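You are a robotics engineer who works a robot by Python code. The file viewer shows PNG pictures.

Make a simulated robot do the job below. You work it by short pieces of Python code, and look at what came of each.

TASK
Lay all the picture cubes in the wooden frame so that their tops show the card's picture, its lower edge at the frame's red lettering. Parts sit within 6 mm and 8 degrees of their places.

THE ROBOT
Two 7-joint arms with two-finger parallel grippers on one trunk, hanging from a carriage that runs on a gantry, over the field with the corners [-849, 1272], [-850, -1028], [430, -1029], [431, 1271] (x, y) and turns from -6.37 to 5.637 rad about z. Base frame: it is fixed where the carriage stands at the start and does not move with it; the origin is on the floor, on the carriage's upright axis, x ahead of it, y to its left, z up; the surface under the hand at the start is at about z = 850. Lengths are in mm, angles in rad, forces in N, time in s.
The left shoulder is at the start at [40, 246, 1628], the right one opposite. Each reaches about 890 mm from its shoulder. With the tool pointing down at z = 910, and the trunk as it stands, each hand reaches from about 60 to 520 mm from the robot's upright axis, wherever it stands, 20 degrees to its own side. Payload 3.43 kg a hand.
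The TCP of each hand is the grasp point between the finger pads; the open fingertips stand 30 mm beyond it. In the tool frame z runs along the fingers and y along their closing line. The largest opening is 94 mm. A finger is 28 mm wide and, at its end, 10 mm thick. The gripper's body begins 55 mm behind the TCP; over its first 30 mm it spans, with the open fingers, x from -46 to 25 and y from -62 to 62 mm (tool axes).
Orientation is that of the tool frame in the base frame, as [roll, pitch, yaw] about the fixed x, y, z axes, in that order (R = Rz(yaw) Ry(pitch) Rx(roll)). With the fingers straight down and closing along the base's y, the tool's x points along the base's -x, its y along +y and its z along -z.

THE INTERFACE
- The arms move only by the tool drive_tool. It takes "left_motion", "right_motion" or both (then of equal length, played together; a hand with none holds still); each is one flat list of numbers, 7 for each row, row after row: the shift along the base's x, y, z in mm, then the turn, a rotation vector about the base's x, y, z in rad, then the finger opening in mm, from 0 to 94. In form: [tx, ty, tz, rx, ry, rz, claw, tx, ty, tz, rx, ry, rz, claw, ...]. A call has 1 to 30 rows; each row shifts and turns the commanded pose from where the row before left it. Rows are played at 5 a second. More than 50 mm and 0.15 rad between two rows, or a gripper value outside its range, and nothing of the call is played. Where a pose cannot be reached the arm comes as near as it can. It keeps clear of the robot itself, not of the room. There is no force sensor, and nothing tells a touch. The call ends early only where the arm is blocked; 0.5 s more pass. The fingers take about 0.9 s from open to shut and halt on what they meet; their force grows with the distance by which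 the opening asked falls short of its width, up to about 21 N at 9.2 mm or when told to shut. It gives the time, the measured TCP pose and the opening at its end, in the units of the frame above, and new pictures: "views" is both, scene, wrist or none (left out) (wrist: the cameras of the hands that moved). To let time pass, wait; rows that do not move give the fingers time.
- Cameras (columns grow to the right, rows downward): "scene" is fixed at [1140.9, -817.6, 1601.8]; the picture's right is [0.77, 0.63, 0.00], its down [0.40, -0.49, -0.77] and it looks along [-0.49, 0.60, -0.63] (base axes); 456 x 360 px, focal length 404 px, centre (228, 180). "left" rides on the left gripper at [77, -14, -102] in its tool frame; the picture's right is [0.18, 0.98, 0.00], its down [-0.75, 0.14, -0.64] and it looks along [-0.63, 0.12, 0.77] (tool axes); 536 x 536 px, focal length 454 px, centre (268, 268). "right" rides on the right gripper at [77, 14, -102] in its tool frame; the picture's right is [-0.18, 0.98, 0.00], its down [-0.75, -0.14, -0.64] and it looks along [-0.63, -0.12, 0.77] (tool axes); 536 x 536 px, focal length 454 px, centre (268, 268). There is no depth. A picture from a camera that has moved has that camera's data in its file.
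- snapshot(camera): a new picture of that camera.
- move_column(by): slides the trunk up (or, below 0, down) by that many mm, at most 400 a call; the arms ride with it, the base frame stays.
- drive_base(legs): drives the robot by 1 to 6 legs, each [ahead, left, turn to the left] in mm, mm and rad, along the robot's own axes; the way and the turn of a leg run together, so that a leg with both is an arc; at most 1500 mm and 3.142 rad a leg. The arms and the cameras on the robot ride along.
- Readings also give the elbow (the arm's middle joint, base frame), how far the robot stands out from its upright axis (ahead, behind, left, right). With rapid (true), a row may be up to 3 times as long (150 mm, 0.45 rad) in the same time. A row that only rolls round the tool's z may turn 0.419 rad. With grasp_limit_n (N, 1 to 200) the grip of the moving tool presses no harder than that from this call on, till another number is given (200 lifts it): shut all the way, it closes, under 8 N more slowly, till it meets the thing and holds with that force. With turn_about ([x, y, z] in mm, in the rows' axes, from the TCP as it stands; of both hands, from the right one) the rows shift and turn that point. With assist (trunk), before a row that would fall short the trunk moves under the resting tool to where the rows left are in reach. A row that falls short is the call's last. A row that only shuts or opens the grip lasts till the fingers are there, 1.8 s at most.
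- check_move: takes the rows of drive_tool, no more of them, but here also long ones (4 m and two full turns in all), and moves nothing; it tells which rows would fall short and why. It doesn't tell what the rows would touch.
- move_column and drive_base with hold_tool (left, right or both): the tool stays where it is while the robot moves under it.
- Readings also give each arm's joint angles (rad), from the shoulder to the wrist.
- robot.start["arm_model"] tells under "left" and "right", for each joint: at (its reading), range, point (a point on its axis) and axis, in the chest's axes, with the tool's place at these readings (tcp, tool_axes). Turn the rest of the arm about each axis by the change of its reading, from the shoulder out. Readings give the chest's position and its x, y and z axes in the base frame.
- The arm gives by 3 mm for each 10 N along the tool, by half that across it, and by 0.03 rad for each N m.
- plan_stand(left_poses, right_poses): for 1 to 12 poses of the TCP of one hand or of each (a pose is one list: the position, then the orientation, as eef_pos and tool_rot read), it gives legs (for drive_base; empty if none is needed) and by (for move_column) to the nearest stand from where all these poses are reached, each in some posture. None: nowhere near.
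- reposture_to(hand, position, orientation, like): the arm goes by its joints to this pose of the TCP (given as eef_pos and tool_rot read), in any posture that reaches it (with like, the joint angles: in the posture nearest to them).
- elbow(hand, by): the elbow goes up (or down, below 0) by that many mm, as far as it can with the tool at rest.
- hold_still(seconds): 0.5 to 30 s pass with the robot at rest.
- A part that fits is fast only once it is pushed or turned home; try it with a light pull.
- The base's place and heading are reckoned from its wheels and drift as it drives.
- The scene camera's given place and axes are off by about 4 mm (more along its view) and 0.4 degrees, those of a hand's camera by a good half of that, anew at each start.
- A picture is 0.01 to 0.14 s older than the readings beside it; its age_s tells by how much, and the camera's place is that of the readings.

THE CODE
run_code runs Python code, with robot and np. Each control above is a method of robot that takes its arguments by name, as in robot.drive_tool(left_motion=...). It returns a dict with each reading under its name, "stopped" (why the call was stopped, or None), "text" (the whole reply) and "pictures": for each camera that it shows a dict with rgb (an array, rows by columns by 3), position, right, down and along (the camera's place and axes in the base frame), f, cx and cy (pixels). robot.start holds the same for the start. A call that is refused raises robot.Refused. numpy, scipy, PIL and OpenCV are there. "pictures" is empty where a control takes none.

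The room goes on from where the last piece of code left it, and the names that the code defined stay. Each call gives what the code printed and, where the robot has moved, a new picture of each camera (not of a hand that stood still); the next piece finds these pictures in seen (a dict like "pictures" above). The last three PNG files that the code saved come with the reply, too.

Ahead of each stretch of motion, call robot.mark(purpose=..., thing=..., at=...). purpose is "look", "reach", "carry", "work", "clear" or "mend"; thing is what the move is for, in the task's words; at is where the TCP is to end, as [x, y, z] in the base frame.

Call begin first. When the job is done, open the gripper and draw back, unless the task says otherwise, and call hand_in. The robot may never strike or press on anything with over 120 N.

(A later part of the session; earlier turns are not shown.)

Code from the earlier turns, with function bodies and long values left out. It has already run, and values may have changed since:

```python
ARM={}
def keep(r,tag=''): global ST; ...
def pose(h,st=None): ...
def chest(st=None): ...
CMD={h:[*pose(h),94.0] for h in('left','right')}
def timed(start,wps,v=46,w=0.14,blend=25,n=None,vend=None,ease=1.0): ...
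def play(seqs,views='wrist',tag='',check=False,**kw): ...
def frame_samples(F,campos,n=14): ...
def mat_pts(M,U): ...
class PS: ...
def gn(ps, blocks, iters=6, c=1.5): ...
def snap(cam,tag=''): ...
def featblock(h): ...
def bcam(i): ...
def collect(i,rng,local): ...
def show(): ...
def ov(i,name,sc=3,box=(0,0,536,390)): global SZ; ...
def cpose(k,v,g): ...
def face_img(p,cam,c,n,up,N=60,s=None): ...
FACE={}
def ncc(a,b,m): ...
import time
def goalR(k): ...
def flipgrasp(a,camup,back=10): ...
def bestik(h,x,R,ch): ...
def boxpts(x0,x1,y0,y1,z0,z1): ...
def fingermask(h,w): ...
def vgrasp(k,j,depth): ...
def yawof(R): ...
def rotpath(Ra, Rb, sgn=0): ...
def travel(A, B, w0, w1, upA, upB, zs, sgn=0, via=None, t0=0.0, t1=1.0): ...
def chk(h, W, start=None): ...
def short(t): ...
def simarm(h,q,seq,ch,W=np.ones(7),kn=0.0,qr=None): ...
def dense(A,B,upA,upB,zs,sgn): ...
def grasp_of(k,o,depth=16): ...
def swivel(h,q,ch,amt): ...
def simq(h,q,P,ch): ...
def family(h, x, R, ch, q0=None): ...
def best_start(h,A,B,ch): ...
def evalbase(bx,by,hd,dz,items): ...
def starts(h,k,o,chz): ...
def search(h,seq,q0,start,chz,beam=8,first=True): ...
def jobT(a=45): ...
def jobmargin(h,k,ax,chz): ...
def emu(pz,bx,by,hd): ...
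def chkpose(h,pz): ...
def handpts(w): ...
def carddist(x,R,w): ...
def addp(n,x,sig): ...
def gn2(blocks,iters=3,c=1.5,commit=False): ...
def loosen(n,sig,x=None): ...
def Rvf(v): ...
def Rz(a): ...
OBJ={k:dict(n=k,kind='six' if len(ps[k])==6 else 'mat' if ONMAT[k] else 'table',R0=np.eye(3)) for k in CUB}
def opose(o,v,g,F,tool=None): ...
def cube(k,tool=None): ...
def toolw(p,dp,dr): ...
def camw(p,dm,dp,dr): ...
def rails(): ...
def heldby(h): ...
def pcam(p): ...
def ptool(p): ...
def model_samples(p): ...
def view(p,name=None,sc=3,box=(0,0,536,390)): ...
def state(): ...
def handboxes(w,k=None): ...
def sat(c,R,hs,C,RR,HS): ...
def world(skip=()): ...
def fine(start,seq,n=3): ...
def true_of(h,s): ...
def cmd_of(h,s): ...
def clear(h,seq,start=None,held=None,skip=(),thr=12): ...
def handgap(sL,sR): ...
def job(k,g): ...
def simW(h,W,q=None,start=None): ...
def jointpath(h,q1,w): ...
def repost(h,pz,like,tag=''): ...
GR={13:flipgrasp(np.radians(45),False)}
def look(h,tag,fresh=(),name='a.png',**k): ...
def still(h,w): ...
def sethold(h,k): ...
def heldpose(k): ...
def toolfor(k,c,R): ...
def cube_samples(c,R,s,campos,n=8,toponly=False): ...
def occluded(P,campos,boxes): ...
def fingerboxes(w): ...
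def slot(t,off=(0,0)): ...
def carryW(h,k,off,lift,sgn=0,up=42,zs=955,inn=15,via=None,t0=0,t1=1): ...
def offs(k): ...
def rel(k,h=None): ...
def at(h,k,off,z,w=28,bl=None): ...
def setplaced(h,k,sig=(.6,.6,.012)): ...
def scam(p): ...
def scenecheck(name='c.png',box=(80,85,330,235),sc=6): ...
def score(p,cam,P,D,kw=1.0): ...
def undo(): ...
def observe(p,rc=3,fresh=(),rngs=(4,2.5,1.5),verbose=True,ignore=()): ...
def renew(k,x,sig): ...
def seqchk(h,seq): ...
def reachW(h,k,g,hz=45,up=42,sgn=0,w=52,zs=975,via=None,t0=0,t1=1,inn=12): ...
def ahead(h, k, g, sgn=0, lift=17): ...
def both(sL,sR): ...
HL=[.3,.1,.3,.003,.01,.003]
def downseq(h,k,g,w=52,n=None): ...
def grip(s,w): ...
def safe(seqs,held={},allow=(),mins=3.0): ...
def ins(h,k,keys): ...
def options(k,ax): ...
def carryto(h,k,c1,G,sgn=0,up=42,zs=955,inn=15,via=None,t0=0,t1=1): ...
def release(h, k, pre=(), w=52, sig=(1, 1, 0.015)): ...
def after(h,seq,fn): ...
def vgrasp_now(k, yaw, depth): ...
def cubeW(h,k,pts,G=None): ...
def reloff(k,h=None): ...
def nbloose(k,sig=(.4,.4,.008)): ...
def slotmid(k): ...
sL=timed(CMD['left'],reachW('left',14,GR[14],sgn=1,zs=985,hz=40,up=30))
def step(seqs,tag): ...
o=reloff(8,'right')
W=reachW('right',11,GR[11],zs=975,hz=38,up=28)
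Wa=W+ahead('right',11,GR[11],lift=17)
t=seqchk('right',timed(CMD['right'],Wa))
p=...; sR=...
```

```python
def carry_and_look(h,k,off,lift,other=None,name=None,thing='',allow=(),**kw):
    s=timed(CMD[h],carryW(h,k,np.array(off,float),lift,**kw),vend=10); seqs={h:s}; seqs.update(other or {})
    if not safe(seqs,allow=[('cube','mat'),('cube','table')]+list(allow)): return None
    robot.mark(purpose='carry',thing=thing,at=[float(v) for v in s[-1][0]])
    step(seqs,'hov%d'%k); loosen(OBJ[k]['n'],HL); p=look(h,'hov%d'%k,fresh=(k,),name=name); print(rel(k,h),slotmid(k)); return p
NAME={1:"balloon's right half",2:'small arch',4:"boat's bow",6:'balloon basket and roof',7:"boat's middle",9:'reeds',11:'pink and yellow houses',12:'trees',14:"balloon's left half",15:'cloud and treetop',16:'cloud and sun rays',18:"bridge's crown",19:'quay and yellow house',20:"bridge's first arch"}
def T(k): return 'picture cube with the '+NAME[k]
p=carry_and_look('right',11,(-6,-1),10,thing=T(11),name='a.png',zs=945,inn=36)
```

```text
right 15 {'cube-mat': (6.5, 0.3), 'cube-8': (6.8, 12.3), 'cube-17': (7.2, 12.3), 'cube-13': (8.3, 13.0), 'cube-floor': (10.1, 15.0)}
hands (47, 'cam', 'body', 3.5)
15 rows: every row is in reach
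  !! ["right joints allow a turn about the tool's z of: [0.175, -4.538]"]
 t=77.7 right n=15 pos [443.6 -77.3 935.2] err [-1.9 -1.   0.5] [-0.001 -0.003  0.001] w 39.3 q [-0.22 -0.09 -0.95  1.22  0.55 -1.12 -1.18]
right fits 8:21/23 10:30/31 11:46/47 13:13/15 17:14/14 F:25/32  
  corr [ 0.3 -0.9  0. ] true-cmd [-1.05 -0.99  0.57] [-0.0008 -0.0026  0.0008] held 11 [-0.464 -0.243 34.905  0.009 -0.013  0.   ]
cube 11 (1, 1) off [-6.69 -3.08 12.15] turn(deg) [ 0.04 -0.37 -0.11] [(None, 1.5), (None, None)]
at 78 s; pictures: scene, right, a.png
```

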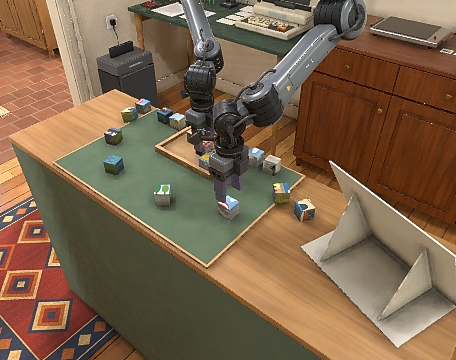

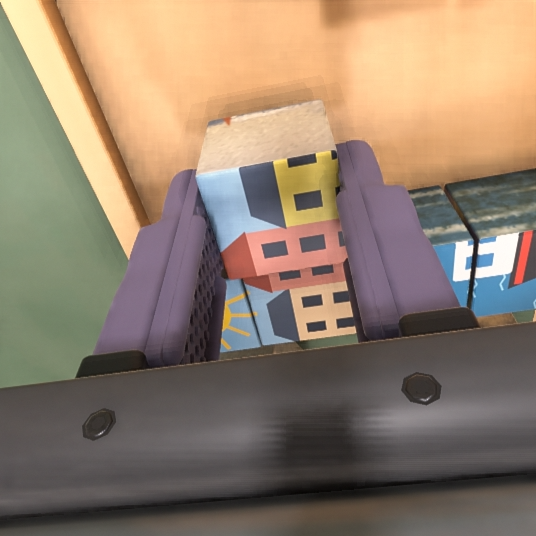

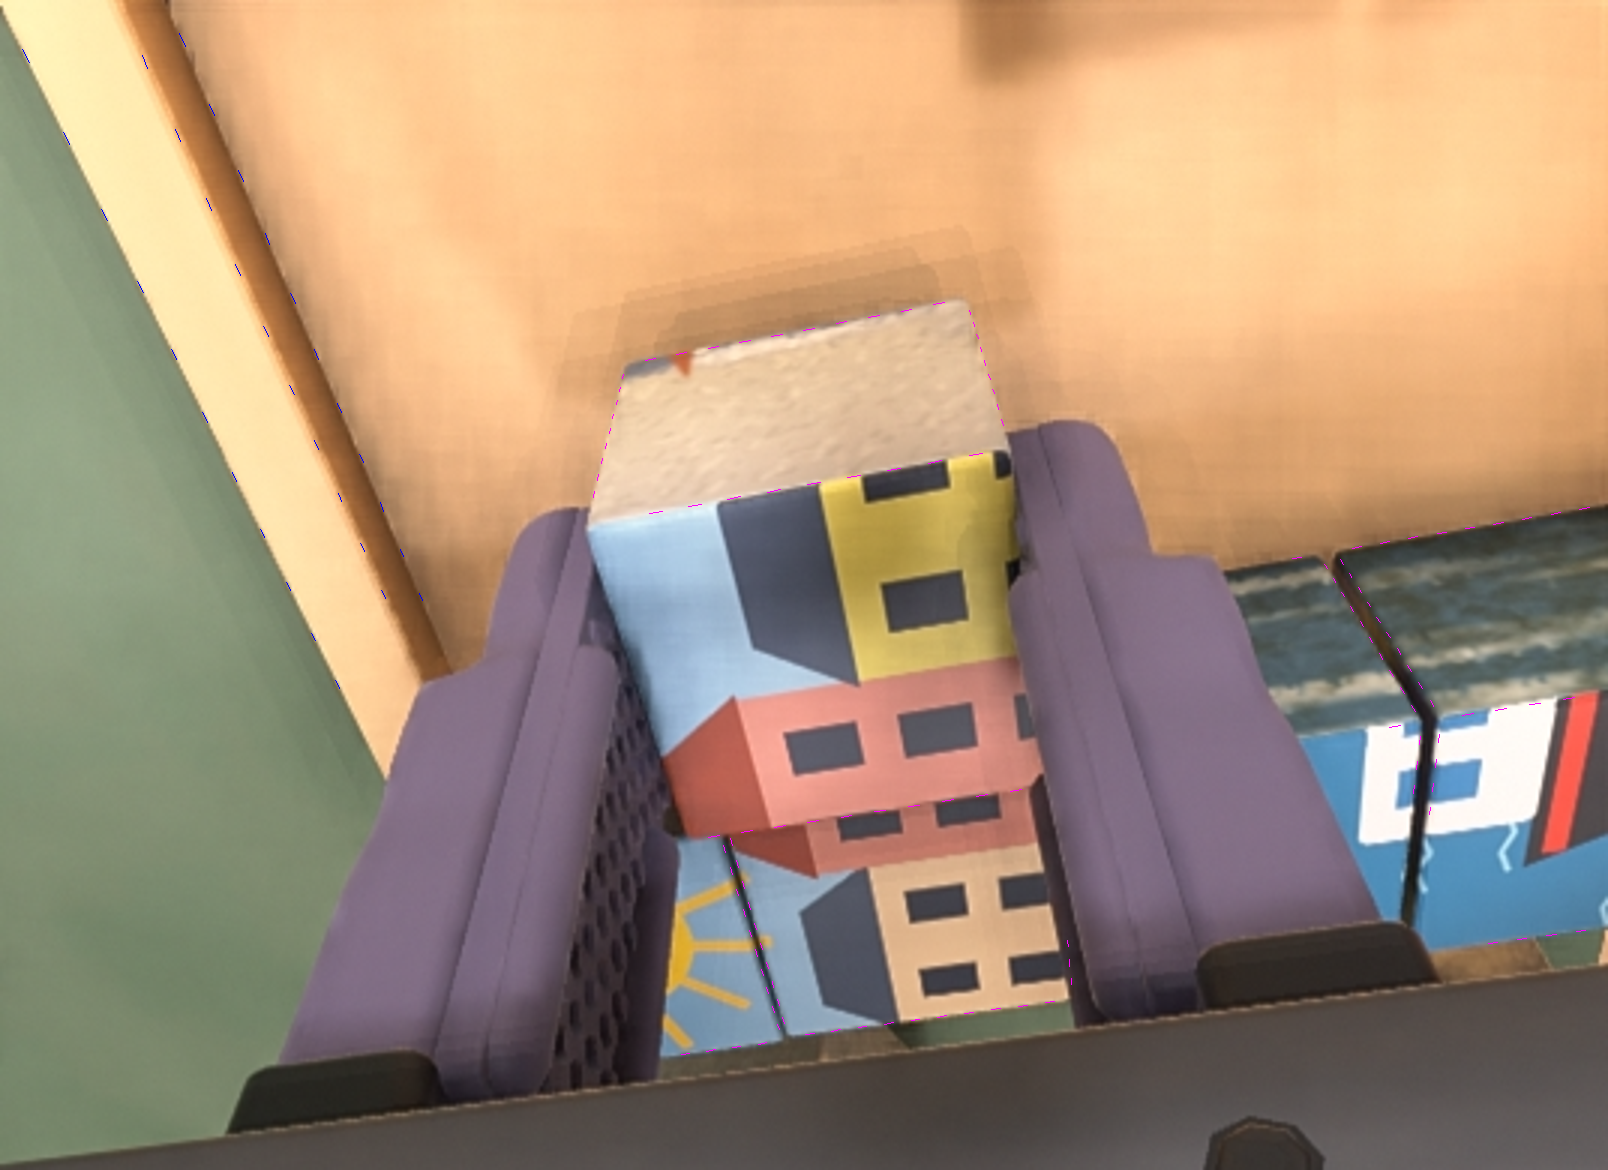

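```python
import inspect
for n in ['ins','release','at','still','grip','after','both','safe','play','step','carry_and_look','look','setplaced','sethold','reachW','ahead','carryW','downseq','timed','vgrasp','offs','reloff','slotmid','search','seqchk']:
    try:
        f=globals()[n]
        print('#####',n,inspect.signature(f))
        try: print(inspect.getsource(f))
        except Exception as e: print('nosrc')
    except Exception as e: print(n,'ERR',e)
print(state())
```

```text
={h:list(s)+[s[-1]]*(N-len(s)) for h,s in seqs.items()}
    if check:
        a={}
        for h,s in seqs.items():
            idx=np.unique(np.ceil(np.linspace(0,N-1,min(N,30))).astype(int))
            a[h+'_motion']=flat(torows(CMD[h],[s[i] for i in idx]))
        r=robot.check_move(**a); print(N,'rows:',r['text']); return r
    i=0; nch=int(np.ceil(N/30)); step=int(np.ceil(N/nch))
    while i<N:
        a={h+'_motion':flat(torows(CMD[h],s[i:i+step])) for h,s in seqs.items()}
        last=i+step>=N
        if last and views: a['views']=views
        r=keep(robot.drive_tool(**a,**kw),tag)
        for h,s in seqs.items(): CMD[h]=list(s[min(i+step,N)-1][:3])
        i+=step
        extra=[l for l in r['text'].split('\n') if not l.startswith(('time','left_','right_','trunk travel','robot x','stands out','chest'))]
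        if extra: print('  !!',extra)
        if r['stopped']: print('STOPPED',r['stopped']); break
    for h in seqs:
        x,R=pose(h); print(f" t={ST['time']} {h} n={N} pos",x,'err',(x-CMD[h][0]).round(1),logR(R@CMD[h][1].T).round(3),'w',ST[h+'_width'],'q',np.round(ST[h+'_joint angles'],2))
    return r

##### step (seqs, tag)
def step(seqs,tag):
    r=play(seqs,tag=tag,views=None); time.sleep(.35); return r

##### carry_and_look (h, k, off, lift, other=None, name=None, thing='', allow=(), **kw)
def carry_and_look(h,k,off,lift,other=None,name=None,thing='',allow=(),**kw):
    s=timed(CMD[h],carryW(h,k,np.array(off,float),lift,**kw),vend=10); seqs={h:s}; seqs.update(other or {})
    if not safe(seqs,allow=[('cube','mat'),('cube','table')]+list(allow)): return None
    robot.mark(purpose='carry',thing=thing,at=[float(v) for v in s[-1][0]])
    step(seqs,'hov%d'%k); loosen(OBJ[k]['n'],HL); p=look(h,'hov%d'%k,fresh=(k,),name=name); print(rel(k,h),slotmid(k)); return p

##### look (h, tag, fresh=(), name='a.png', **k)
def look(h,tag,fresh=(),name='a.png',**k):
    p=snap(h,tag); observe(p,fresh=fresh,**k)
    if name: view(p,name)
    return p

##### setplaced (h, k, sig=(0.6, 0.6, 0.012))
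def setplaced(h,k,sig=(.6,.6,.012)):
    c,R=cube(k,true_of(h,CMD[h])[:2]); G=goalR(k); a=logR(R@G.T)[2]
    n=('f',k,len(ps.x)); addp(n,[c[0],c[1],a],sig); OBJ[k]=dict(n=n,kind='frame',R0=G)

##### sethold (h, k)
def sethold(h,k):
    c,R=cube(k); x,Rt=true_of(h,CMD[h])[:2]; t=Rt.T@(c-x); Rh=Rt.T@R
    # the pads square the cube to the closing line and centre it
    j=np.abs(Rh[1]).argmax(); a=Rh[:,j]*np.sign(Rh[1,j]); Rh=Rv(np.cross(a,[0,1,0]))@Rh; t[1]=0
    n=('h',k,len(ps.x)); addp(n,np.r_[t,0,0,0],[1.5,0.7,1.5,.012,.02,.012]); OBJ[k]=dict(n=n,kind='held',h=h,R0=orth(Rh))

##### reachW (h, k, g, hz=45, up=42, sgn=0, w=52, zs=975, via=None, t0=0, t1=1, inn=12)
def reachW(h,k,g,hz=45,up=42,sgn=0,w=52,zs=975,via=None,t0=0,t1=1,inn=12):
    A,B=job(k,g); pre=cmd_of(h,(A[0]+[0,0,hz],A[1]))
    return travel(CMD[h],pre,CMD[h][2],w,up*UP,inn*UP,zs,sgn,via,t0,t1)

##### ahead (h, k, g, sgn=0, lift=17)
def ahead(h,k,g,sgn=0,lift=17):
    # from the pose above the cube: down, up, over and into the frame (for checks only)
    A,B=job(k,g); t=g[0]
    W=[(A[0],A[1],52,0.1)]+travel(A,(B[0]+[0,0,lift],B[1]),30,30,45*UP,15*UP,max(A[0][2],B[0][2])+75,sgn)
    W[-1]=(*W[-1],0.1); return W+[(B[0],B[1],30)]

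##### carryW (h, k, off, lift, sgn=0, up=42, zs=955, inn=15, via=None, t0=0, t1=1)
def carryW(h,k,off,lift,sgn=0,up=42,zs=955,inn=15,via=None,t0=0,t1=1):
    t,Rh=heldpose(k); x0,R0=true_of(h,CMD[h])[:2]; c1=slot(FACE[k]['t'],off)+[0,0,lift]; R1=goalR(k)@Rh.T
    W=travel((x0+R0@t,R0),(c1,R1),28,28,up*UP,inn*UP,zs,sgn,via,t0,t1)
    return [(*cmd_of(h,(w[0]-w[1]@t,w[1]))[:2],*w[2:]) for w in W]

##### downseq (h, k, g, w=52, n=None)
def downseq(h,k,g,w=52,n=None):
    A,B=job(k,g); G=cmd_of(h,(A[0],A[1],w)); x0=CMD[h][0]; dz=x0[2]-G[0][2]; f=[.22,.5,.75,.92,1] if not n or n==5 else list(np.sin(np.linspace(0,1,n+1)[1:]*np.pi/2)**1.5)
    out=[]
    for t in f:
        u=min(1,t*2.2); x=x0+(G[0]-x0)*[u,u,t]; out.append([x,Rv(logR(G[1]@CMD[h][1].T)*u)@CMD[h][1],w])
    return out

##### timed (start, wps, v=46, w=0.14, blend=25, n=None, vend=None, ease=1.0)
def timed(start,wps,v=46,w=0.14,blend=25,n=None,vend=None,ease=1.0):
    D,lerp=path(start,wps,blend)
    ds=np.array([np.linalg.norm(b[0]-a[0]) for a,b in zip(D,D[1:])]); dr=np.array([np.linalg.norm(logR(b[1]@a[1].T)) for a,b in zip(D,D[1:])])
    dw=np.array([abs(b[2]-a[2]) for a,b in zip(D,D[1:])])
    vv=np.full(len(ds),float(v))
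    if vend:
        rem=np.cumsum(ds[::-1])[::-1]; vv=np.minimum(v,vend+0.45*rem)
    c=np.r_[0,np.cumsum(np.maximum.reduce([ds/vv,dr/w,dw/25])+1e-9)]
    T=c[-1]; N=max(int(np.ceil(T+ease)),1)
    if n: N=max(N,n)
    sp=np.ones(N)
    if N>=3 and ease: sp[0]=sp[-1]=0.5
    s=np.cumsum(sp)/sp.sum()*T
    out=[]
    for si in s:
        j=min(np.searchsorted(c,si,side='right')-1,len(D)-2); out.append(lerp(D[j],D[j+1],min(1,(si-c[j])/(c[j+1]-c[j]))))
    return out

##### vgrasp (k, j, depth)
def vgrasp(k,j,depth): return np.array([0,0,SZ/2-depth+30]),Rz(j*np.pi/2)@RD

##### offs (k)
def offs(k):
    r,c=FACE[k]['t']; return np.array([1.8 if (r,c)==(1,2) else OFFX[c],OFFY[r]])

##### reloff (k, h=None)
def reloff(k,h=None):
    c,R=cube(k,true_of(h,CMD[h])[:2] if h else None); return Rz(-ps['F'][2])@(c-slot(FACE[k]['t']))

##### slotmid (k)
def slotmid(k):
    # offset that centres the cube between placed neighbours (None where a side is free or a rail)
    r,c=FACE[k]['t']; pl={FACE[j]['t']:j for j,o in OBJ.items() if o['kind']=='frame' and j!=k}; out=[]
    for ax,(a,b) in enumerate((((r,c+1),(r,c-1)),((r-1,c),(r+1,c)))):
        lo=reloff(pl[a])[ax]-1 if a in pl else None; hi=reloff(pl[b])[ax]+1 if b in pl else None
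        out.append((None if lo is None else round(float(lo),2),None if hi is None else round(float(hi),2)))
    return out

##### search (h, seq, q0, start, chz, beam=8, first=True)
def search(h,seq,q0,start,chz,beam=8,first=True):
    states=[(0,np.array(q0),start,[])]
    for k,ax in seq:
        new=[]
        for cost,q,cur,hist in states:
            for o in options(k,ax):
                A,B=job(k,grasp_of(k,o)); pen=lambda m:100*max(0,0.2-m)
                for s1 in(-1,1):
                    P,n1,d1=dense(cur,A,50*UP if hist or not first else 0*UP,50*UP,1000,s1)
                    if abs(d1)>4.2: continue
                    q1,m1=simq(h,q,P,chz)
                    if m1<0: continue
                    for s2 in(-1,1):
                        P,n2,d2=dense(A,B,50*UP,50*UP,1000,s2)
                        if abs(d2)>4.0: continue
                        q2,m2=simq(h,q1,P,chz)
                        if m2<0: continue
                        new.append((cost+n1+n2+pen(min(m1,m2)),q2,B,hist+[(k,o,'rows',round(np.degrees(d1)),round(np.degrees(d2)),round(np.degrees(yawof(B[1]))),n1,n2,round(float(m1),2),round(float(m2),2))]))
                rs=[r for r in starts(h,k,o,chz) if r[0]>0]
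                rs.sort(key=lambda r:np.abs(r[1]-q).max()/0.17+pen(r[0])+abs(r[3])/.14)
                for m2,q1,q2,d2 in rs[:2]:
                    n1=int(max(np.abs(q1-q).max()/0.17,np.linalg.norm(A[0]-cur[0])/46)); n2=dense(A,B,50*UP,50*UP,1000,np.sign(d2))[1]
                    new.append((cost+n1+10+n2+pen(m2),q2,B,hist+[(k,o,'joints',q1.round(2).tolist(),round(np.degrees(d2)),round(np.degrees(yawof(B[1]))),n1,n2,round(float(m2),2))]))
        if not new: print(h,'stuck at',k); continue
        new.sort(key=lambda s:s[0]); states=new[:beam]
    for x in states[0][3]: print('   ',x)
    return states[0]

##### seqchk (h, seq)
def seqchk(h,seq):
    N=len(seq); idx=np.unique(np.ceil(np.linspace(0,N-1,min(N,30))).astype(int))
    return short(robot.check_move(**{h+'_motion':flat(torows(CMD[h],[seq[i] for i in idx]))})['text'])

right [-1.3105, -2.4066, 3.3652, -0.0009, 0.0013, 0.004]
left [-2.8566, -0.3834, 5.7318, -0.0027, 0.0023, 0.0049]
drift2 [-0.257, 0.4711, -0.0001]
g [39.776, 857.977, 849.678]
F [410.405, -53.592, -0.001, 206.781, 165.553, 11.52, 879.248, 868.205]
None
at 78 s; pictures: none, as the robot has not moved
```

```python
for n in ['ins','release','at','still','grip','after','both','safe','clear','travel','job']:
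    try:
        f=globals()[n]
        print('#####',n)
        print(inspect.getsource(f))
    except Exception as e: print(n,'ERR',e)
print(rel(11,'right'),slotmid(11))
print({h:(np.round(CMD[h][0],1),CMD[h][2]) for h in CMD})
```

```text
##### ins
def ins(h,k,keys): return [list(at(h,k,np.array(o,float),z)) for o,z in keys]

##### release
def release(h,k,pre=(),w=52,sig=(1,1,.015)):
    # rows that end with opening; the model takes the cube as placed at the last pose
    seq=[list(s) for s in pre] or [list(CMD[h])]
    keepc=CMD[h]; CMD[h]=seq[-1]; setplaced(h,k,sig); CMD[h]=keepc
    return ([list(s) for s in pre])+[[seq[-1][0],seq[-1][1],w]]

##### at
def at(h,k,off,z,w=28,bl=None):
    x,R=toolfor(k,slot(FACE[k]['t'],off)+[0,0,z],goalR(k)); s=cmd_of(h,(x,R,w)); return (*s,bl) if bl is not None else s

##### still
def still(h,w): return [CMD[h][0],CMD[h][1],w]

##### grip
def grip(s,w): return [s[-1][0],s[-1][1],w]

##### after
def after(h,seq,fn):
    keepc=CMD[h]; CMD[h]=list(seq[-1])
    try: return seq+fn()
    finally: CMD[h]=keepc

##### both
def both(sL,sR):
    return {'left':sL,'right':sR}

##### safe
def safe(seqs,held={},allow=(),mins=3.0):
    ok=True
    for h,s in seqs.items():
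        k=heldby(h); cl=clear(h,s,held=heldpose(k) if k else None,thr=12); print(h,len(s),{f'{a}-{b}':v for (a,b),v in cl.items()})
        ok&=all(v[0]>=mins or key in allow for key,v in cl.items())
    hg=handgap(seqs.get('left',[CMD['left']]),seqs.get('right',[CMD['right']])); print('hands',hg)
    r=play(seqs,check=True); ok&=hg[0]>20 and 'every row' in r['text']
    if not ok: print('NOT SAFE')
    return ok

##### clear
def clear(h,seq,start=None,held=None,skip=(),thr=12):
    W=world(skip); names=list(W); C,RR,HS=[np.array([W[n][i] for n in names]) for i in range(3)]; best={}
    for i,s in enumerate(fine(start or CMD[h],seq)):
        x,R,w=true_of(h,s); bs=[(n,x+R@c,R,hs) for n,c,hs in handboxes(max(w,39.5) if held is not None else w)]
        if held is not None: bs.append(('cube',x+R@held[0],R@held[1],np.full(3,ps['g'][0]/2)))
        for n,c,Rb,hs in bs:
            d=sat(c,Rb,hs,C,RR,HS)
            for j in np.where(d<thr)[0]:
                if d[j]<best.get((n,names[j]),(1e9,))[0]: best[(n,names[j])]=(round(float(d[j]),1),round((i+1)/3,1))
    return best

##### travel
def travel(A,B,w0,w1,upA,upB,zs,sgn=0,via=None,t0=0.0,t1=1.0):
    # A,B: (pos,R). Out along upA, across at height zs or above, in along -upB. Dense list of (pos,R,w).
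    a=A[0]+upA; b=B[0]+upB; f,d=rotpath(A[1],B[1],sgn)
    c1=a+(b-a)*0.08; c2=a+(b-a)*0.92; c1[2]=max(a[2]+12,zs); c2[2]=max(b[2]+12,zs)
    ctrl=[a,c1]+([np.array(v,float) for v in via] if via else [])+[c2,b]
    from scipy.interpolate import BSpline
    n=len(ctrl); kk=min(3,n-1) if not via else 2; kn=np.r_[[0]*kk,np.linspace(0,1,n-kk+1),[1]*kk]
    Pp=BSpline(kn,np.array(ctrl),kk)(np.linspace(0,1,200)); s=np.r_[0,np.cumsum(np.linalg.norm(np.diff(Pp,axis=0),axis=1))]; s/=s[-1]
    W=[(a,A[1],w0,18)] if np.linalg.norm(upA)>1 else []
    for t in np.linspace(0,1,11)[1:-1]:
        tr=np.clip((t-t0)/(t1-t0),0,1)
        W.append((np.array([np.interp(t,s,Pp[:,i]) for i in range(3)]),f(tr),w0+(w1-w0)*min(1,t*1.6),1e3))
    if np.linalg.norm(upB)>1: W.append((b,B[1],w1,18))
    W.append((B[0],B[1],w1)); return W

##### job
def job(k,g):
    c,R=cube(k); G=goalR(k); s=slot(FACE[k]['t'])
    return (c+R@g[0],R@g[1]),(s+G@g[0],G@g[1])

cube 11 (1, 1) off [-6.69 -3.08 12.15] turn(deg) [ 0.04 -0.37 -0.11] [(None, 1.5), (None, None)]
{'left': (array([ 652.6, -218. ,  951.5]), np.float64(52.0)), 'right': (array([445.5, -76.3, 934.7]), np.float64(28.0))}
at 78 s; pictures: none, as the robot has not moved
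```

```python
pre=ins('right',11,[((-5.5,-2.0),7.5),((-3,-1.3),3),((-0.3,-1.2),1),((1.2,-1.2),0.2),((1.3,-1.2),0)])
sL=downseq('left',14,GR[14])
ok=safe(both(sL,pre),allow=[('cube','floor'),('cube',8),('cube',17),('cube',13)])
print([np.round(s[0],1) for s in pre]); print(list(world(()).keys()))
```

```text
left 5 {'tip-14': (6.1, 2.0), 'finger-14': (7.1, 5.0)}
right 5 {'cube-8': (0.3, 4.7), 'cube-13': (2.8, 5.0), 'cube-17': (1.0, 5.0), 'cube-floor': (0.1, 5.0), 'tip-8': (6.1, 5.0), 'tip-17': (6.7, 5.0), 'finger-8': (6.7, 5.0), 'finger-17': (6.5, 5.0), 'tip-13': (6.7, 5.0), 'finger-13': (7.1, 5.0), 'cube-mat': (10.3, 5.0)}
hands (60, 'cam', 'wrist', 0.5)
5 rows: every row is in reach
[array([446.9, -75.2, 930. ]), array([449.4, -74.5, 925.5]), array([452.1, -74.4, 923.5]), array([453.6, -74.4, 922.7]), array([453.7, -74.4, 922.5])]
[1, 2, 3, 4, 5, 6, 7, 8, 9, 10, 12, 13, 14, 15, 16, 17, 18, 19, 20, 'rail0', 'rail1', 'rail2', 'rail3', 'floor', 'mat', 'table', 'card']
at 78 s; pictures: scene
```

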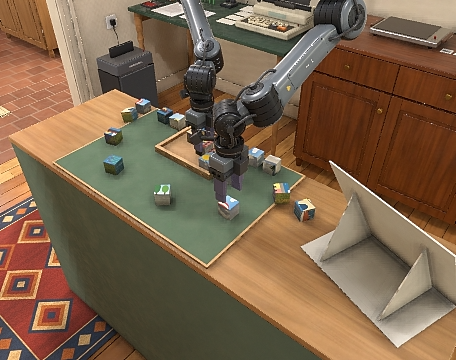

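```python
robot.mark(purpose='carry',thing='picture cube (row 2, column 2) into the frame; other hand grips the next cube',at=[float(v) for v in pre[-1][0]])
sR=release('right',11,pre); sL=sL+[grip(sL,28)]
step(both(sL,sR),'put11'); sethold('left',14)
p=look('right','put11',fresh=(11,),name='a.png'); print(p['bad']); print(rel(11)); print(rel(8)); 
p=look('left','grip14',fresh=(14,),name='b.png'); print(p['bad'])
```

```text
!! ["left joints allow a turn about the tool's z of: [6.283, -1.92]", "right joints allow a turn about the tool's z of: [0.0, -4.538]"]
 t=80.1 left n=6 pos [ 654.  -218.4  912.8] err [2.3 1.3 2.5] [ 0.004  0.    -0.006] w 39.0 q [-0.18  0.31 -0.23  1.32 -0.49 -1.01  2.33]
 t=80.1 right n=6 pos [452.7 -75.5 921.3] err [-1.  -1.1 -1.2] [-0.004 -0.002 -0.003] w 52.0 q [-0.21 -0.13 -0.95  1.13  0.53 -1.07 -1.15]
right fits 8:26/29 10:11/11 11:60/70 13:15/16 17:13/13 F:20/27  
  corr [0.  0.2 0.3] true-cmd [-0.8  -0.66 -0.11] [-0.0043  0.0008 -0.0022]
[]
cube 11 (1, 1) off [ 0.49 -0.11 -0.11] turn(deg) [0.   0.   0.06]
cube 8 (1, 0) off [ 0.54 -1.29 -0.11] turn(deg) [ 0.    0.   -0.36]
left fits 14:45/45 19:7/7 M:6/6  
  corr [-0.4  0.2 -0.2] true-cmd [1.83 1.59 2.67] [ 0.0055  0.0001 -0.0045] held 14 [-0.831 -0.11  34.707 -0.001 -0.007 -0.004]
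[]
at 80 s; pictures: scene, right, left, a.png, b.png
```

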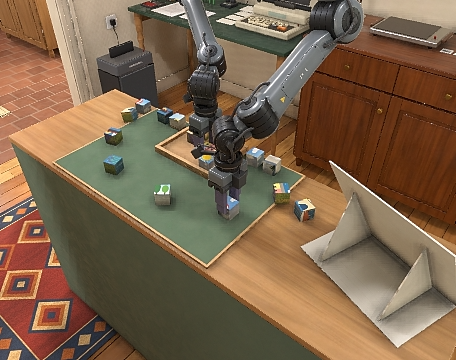

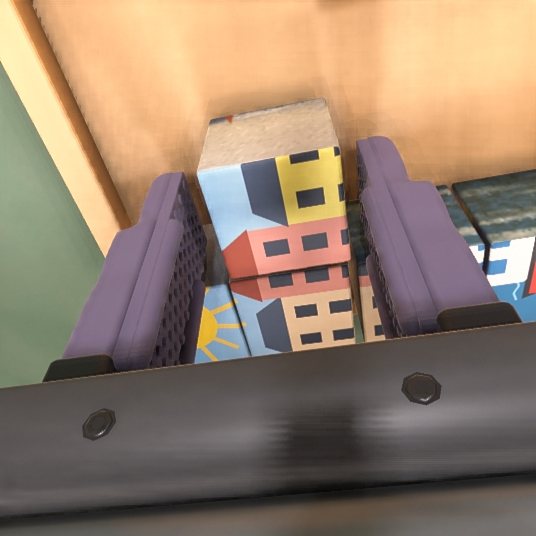

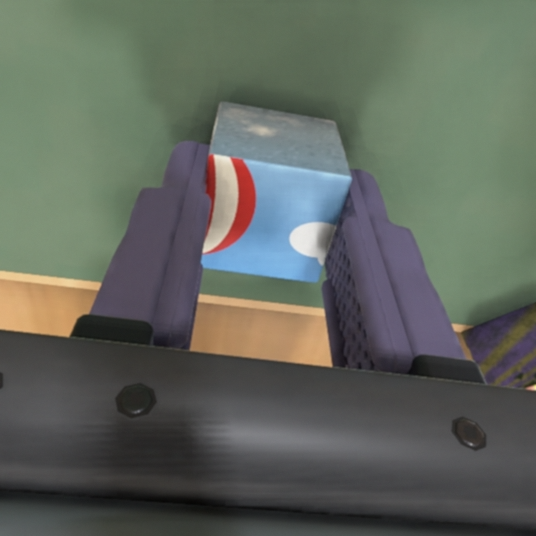

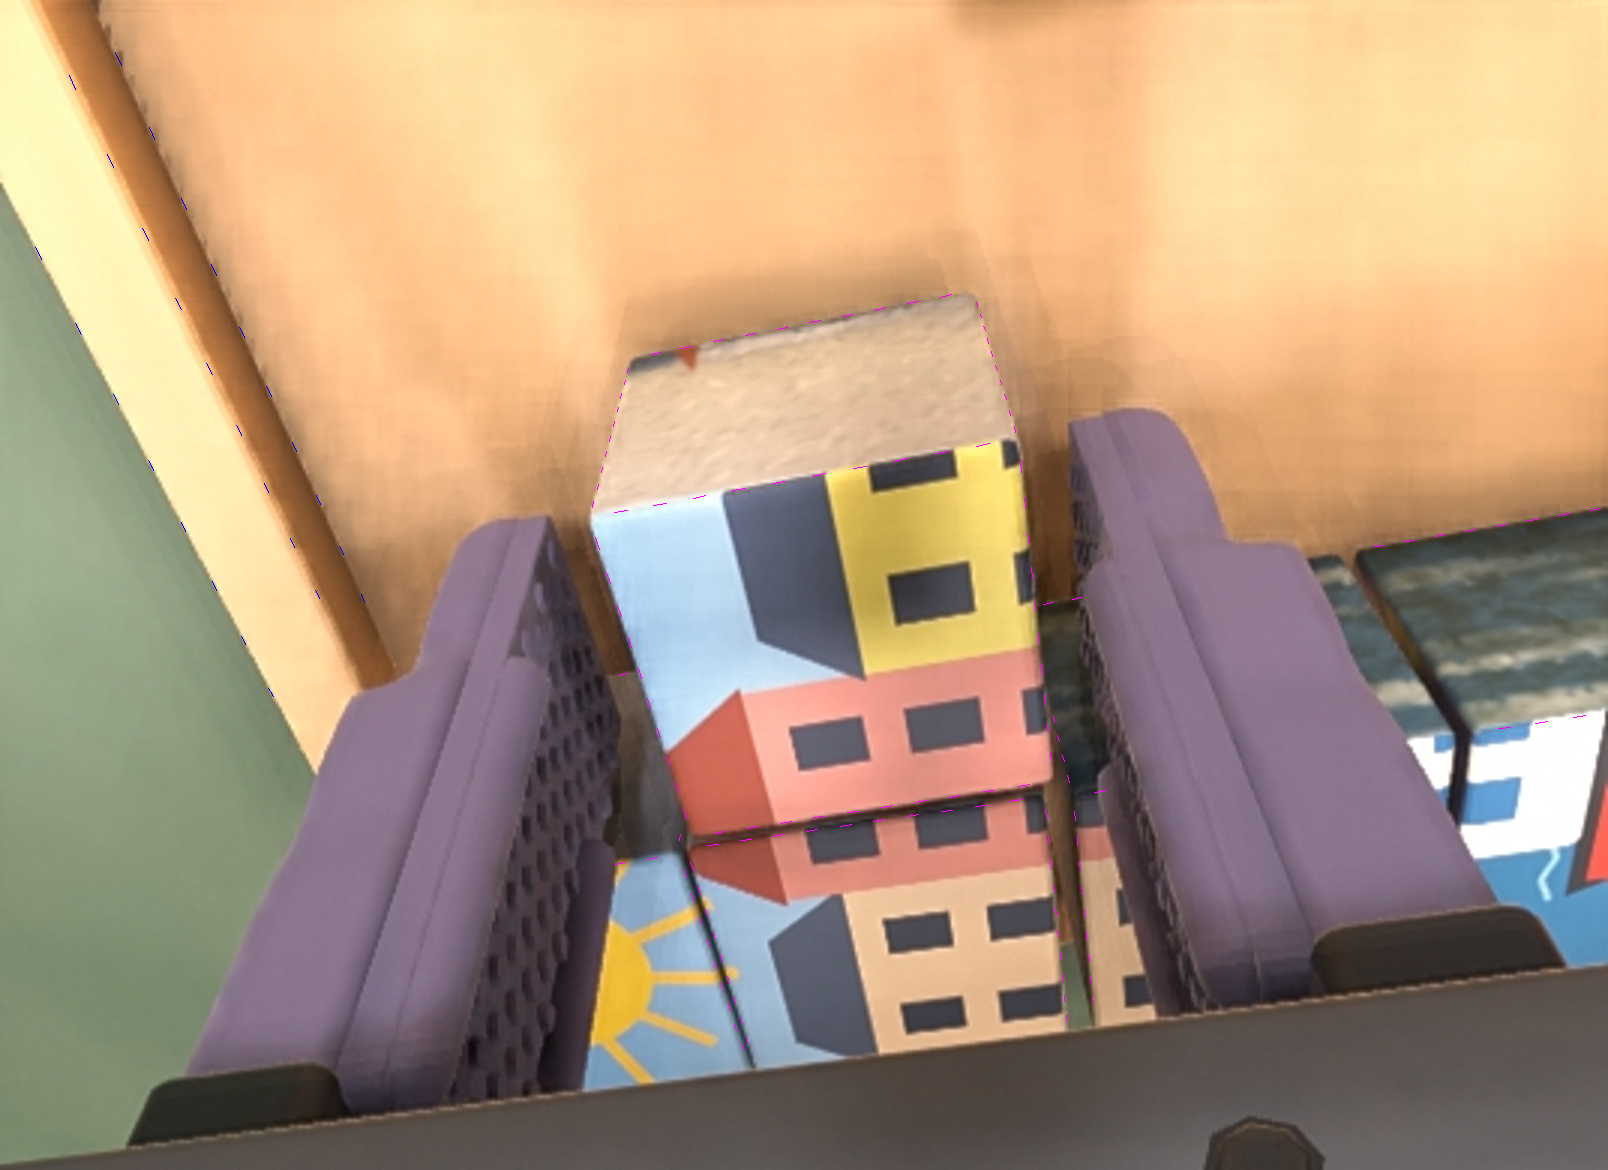

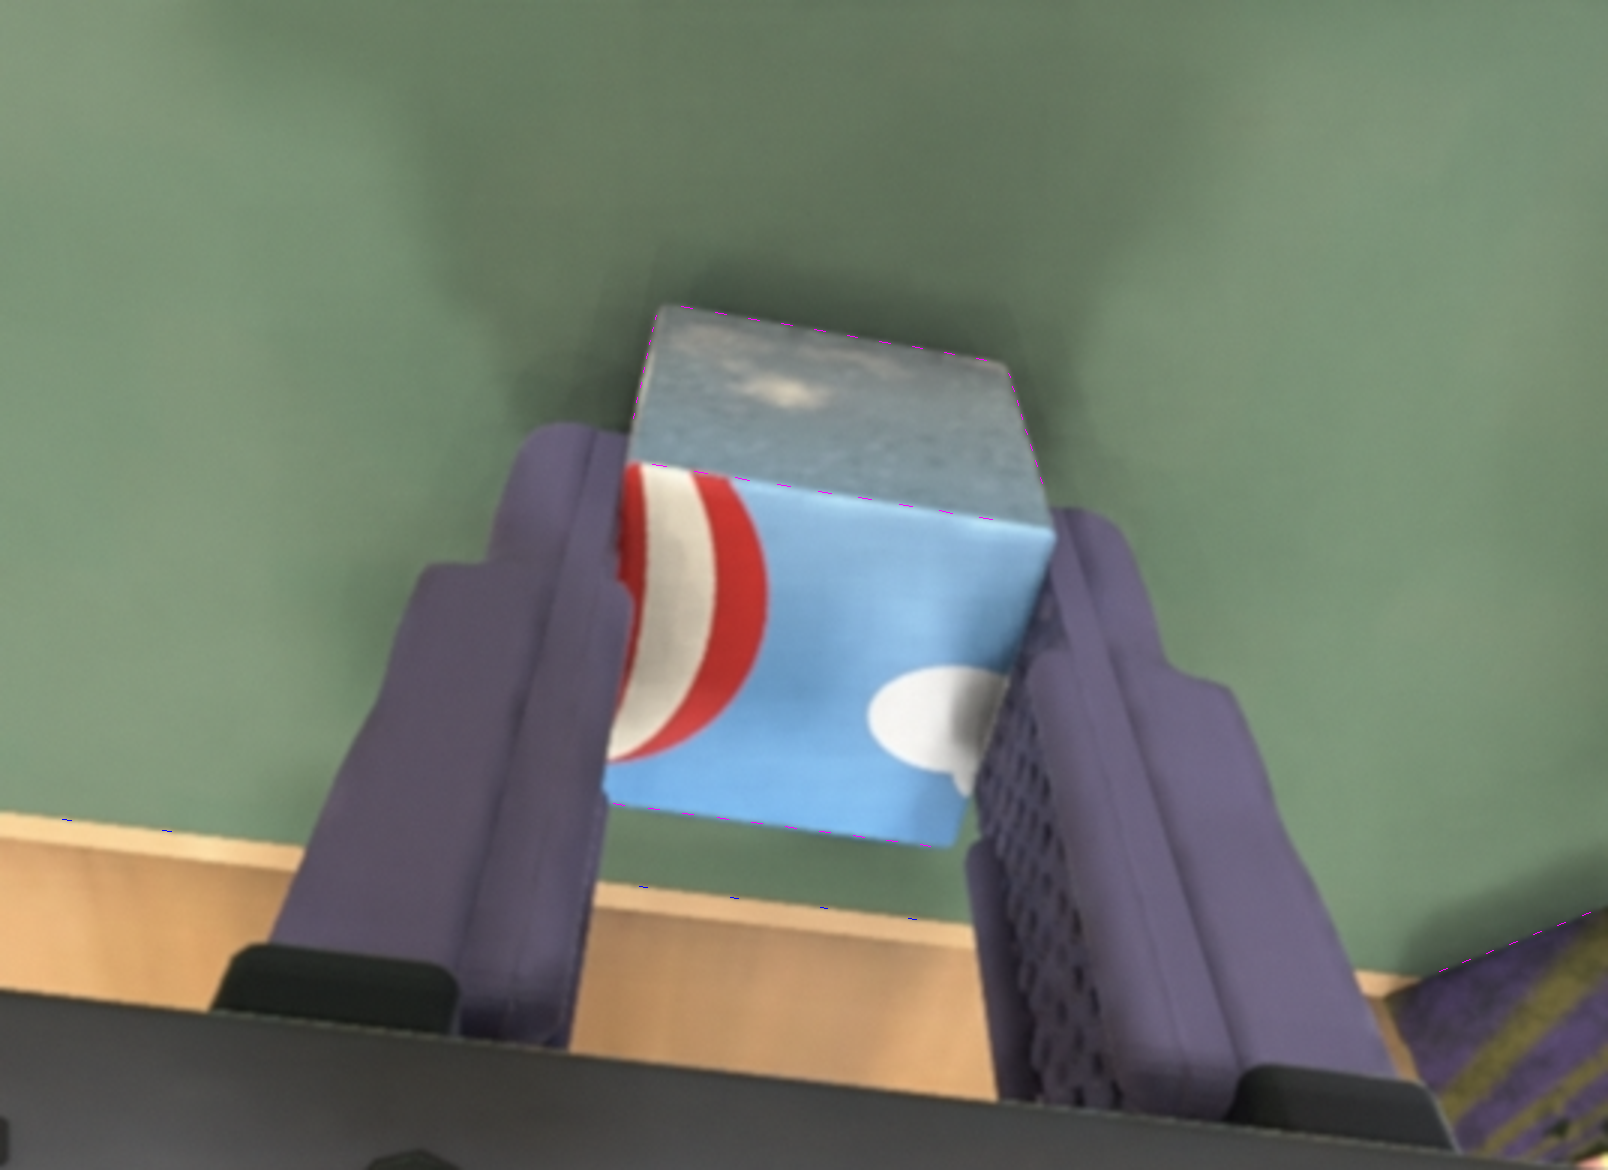

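```python
s=search('right',[(6,'y'),(1,'y'),(2,'y'),(4,'y'),(7,'y'),(9,None)],ST['right_joint angles'],pose('right'),chest(),beam=10,first=False)
```

```text
    (6, ('v', 3), 'joints', [-0.68, 0.04, -0.37, 1.57, 0.31, -0.88, -0.04], 86, 0, 6, 11, 0.34)
    (1, ('v', 0), 'rows', 7, 173, 180, 8, 22, 0.4, 0.27)
    (2, ('v', 1), 'joints', [0.2, 0.95, -1.43, 1.45, -0.34, -0.26, -1.99], 64, 180, 6, 9, 0.43)
    (4, ('v', 2), 'rows', 1, -181, 0, 4, 23, 0.24, 0.27)
    (7, ('v', 0), 'rows', 16, -16, 0, 8, 8, 0.5, 0.27)
    (9, ('v', 0), 'rows', 16, 74, 90, 8, 10, 0.29, 0.34)
at 80 s; pictures: none, as the robot has not moved
```

```python
h='right'
for j in (1,3):
    g=vgrasp(6,j,15); A,B=job(6,g); print(j,'yaws',np.degrees(yawof(A[1])),np.degrees(yawof(B[1])),A[0].round(),B[0].round())
    s=timed(CMD[h],reachW(h,6,g,hz=40,up=35,zs=965),vend=14); print(len(s),seqchk(h,s))
    s2=after(h,s,lambda:timed(CMD[h],ahead(h,6,g))); print(len(s2),seqchk(h,s2))
    print(clear(h,s2))
```

```text
1 yaws 93.60007725250809 179.9589083040482 [245.   7. 913.] [410. -74. 923.]
14 every row is in reach
29 every row is in reach
{('tip', 8): (6.5, 0.3), ('tip', 11): (5.4, 0.3), ('tip', 17): (6.9, 0.3), ('tip', 13): (6.7, 0.3), ('tip', 6): (5.5, 15.3), ('tip', 4): (3.7, 15.0), ('tip', 5): (9.0, 28.0), ('finger', 5): (7.0, 29.0), ('finger', 11): (7.0, 29.0)}
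3 yaws -86.39992274749193 -0.04109169595179086 [245.   7. 913.] [410. -74. 923.]
13 every row is in reach
28 every row is in reach
{('tip', 8): (6.5, 0.3), ('tip', 11): (5.4, 0.3), ('tip', 17): (6.9, 0.3), ('tip', 13): (6.7, 0.3), ('tip', 4): (3.7, 14.0), ('tip', 6): (5.5, 14.3), ('tip', 5): (9.0, 27.0), ('finger', 11): (7.0, 28.0), ('finger', 5): (7.0, 28.0)}
at 80 s; pictures: scene
```

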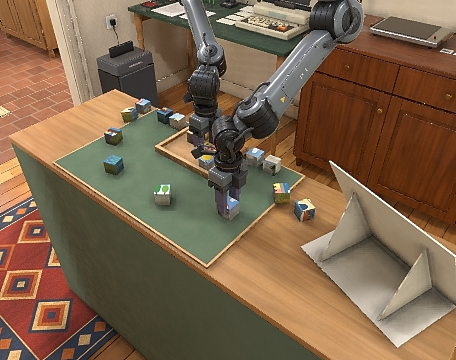

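```python
def chain(h,items,q=None,start=None):
    q=np.array(ST[h+'_joint angles']) if q is None else q; cur=start or list(CMD[h]); keepc=CMD[h]
    try:
        for k,j,s1,s2 in items:
            g=vgrasp(k,j,15); CMD[h]=cur; W=reachW(h,k,g,hz=40,up=35,zs=965,sgn=s1); sq=timed(cur,W); r1=simW(h,W,q,cur); q=r1[0]; cur=sq[-1]; CMD[h]=cur
            W=ahead(h,k,g,sgn=s2); sq2=timed(cur,W); r2=simW(h,W,q,cur); q=r2[0]; cur=sq2[-1]; A,B=job(k,g)
            print(k,j,round(np.degrees(yawof(A[1]))),round(np.degrees(yawof(B[1]))),len(sq),len(sq2),'m',r1[1].min(),r1[1].argmin(),r2[1].min(),r2[1].argmin(),'el',r1[2],r2[2],q)
    finally: CMD[h]=keepc
chain('right',[(6,3,0,0),(1,0,0,1),(2,1,0,0),(4,2,0,-1),(7,0,0,0),(9,0,0,0)]); print()
chain('right',[(6,1,0,0),(1,2,0,0),(2,3,0,0),(4,2,0,1),(7,0,0,0),(9,0,0,0)]); print()
chain('right',[(6,1,0,0),(1,0,-1,1),(2,1,0,0),(4,2,0,-1),(7,0,0,0),(9,0,0,0)]); print()
chain('right',[(6,3,0,0),(1,0,0,1),(2,3,1,0),(4,2,0,-1),(7,0,0,0),(9,0,0,0)])
print(ARM['right']['lo'],ARM['right']['hi'])
```

```text
6 3 -86 0 13 15 m 0.25 1 0.23 1 el 180 184 [-0.26 -0.03 -0.89  1.27  0.49 -1.08 -1.18]
1 0 7 180 10 25 m 0.35 0 0.13 6 el 216 300 [ 0.26  0.25 -1.36  1.29 -0.6  -1.01 -2.88]
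2 1 115 180 10 12 m 0.14 6 0.02 6 el 304 357 [ 0.13  0.42 -1.45  1.49 -0.37 -1.05 -2.98]
4 2 -179 0 6 26 m 0.0 6 0.0 6 el 361 230 [-0.39  0.03 -1.    1.33  0.6  -1.   -1.18]
7 0 16 0 9 12 m 0.44 1 0.37 1 el 234 208 [-0.3  -0.03 -1.11  1.22  0.58 -1.03 -1.04]
9 0 16 90 10 13 m 0.38 1 0.36 1 el 213 220 [-0.11  0.43 -1.31  1.53 -0.01 -1.09 -1.85]

6 1 94 180 14 15 m 0.28 1 0.22 6 el 180 273 [ 0.26  0.17 -1.48  1.26 -0.56 -1.04 -2.79]
1 2 -173 0 10 25 m 0.0 6 0.0 1 el 278 98 [ 1.66 -0.4  -2.57  1.47  0.31  0.44 -3.  ]
2 3 -65 0 10 12 m 0.0 1 0.0 1 el 98 98 [ 1.58 -0.4  -2.57  1.65  0.15  0.2  -3.  ]
4 2 -179 0 24 26 m 0.0 1 0.0 1 el 98 98 [ 1.4  -0.4  -2.57  1.46 -0.01  0.17 -3.  ]
7 0 16 0 9 12 m 0.0 1 0.0 1 el 98 98 [ 1.34 -0.4  -2.57  1.34 -0.05  0.22 -3.  ]
9 0 16 90 10 13 m 0.0 1 0.0 1 el 98 98 [-0.56  0.09 -0.72  1.5   0.52 -0.95 -2.96]

6 1 94 180 14 15 m 0.28 1 0.22 6 el 180 273 [ 0.26  0.17 -1.48  1.26 -0.56 -1.04 -2.79]
1 0 7 180 24 25 m 0.23 6 0.2 6 el 278 299 [ 0.3   0.25 -1.42  1.28 -0.63 -0.99 -2.8 ]
2 1 115 180 10 12 m 0.22 6 0.1 6 el 303 356 [ 0.17  0.42 -1.5   1.49 -0.41 -1.04 -2.9 ]
4 2 -179 0 6 26 m 0.02 6 0.0 6 el 360 230 [-0.39  0.03 -1.    1.33  0.6  -1.   -1.18]
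7 0 16 0 9 12 m 0.44 1 0.37 1 el 234 208 [-0.3  -0.03 -1.11  1.22  0.58 -1.03 -1.04]
9 0 16 90 10 13 m 0.38 1 0.36 1 el 213 220 [-0.11  0.43 -1.31  1.53 -0.01 -1.09 -1.85]

6 3 -86 0 13 15 m 0.25 1 0.23 1 el 180 184 [-0.26 -0.03 -0.89  1.27  0.49 -1.08 -1.18]
1 0 7 180 10 25 m 0.35 0 0.13 6 el 216 300 [ 0.26  0.25 -1.36  1.29 -0.6  -1.01 -2.88]
2 3 -65 0 17 12 m 0.0 2 0.0 1 el 304 98 [ 1.58 -0.4  -2.57  1.65  0.15  0.2  -3.  ]
4 2 -179 0 24 26 m 0.0 1 0.23 2 el 98 286 [-0.12  0.21 -1.33  1.37  0.16 -1.14 -0.43]
7 0 16 0 9 12 m 0.62 1 0.51 1 el 290 251 [-0.07  0.1  -1.39  1.27  0.12 -1.15 -0.34]
9 0 16 90 10 13 m 0.52 1 0.52 1 el 256 268 [ 0.17  0.44 -1.62  1.52 -0.31 -1.05 -1.3 ]
[-1.15192 -0.40143 -2.56563  0.03491 -1.46608 -2.00713 -3.00197] [2.96706 2.56563 2.56563 2.51327 1.46608 2.00713 3.00197]
at 80 s; pictures: none, as the robot has not moved
```

```python
def reach_and_look(h,k,g,other=None,thing='',name='a.png',hz=40,up=35,zs=965,w=52,allow=(),ignore=(),**kw):
    GR[k]=g; s=timed(CMD[h],reachW(h,k,g,hz=hz,up=up,zs=zs,w=w,**kw),vend=14); seqs={h:s}; seqs.update(other or {})
    if not safe(seqs,allow=list(allow)): return None
    robot.mark(purpose='reach',thing=thing,at=[float(v) for v in job(k,g)[0][0]])
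    c0=cube(k)[0]; step(seqs,'pre%d'%k); p=look(h,'pre%d'%k,name=name,ignore=ignore); print('bad',p['bad'],'moved',(cube(k)[0]-c0).round(1)); return p
p=reach_and_look('right',6,vgrasp(6,3,15),thing='picture cube for row 2, column 3',w=50,allow=[('cube','mat')])
```

```text
right 13 {'tip-8': (6.5, 0.3), 'tip-11': (5.4, 0.3), 'tip-17': (6.9, 0.3), 'tip-13': (6.7, 0.3)}
hands (62, 'cam', 'wrist', 0.5)
13 rows: every row is in reach
  !! ["right joints allow a turn about the tool's z of: [0.0, -5.76]"]
 t=83.1 right n=13 pos [245.4   6.1 954.1] err [-0.7 -1.2  1.1] [ 0.004 -0.001 -0.003] w 50.8 q [-0.79 -0.11 -0.26  1.73  0.44 -0.93 -0.36]
right fits 2:10/10 3:8/8 4:60/67 5:22/25 6:68/70 F:26/27 M:10/10  
  corr [-0.8 -0.9  0.1] true-cmd [-0.57 -1.13  0.99] [ 0.0048 -0.0013 -0.0042]
bad [] moved [0.1 0.  0. ]
at 83 s; pictures: scene, right, a.png
```

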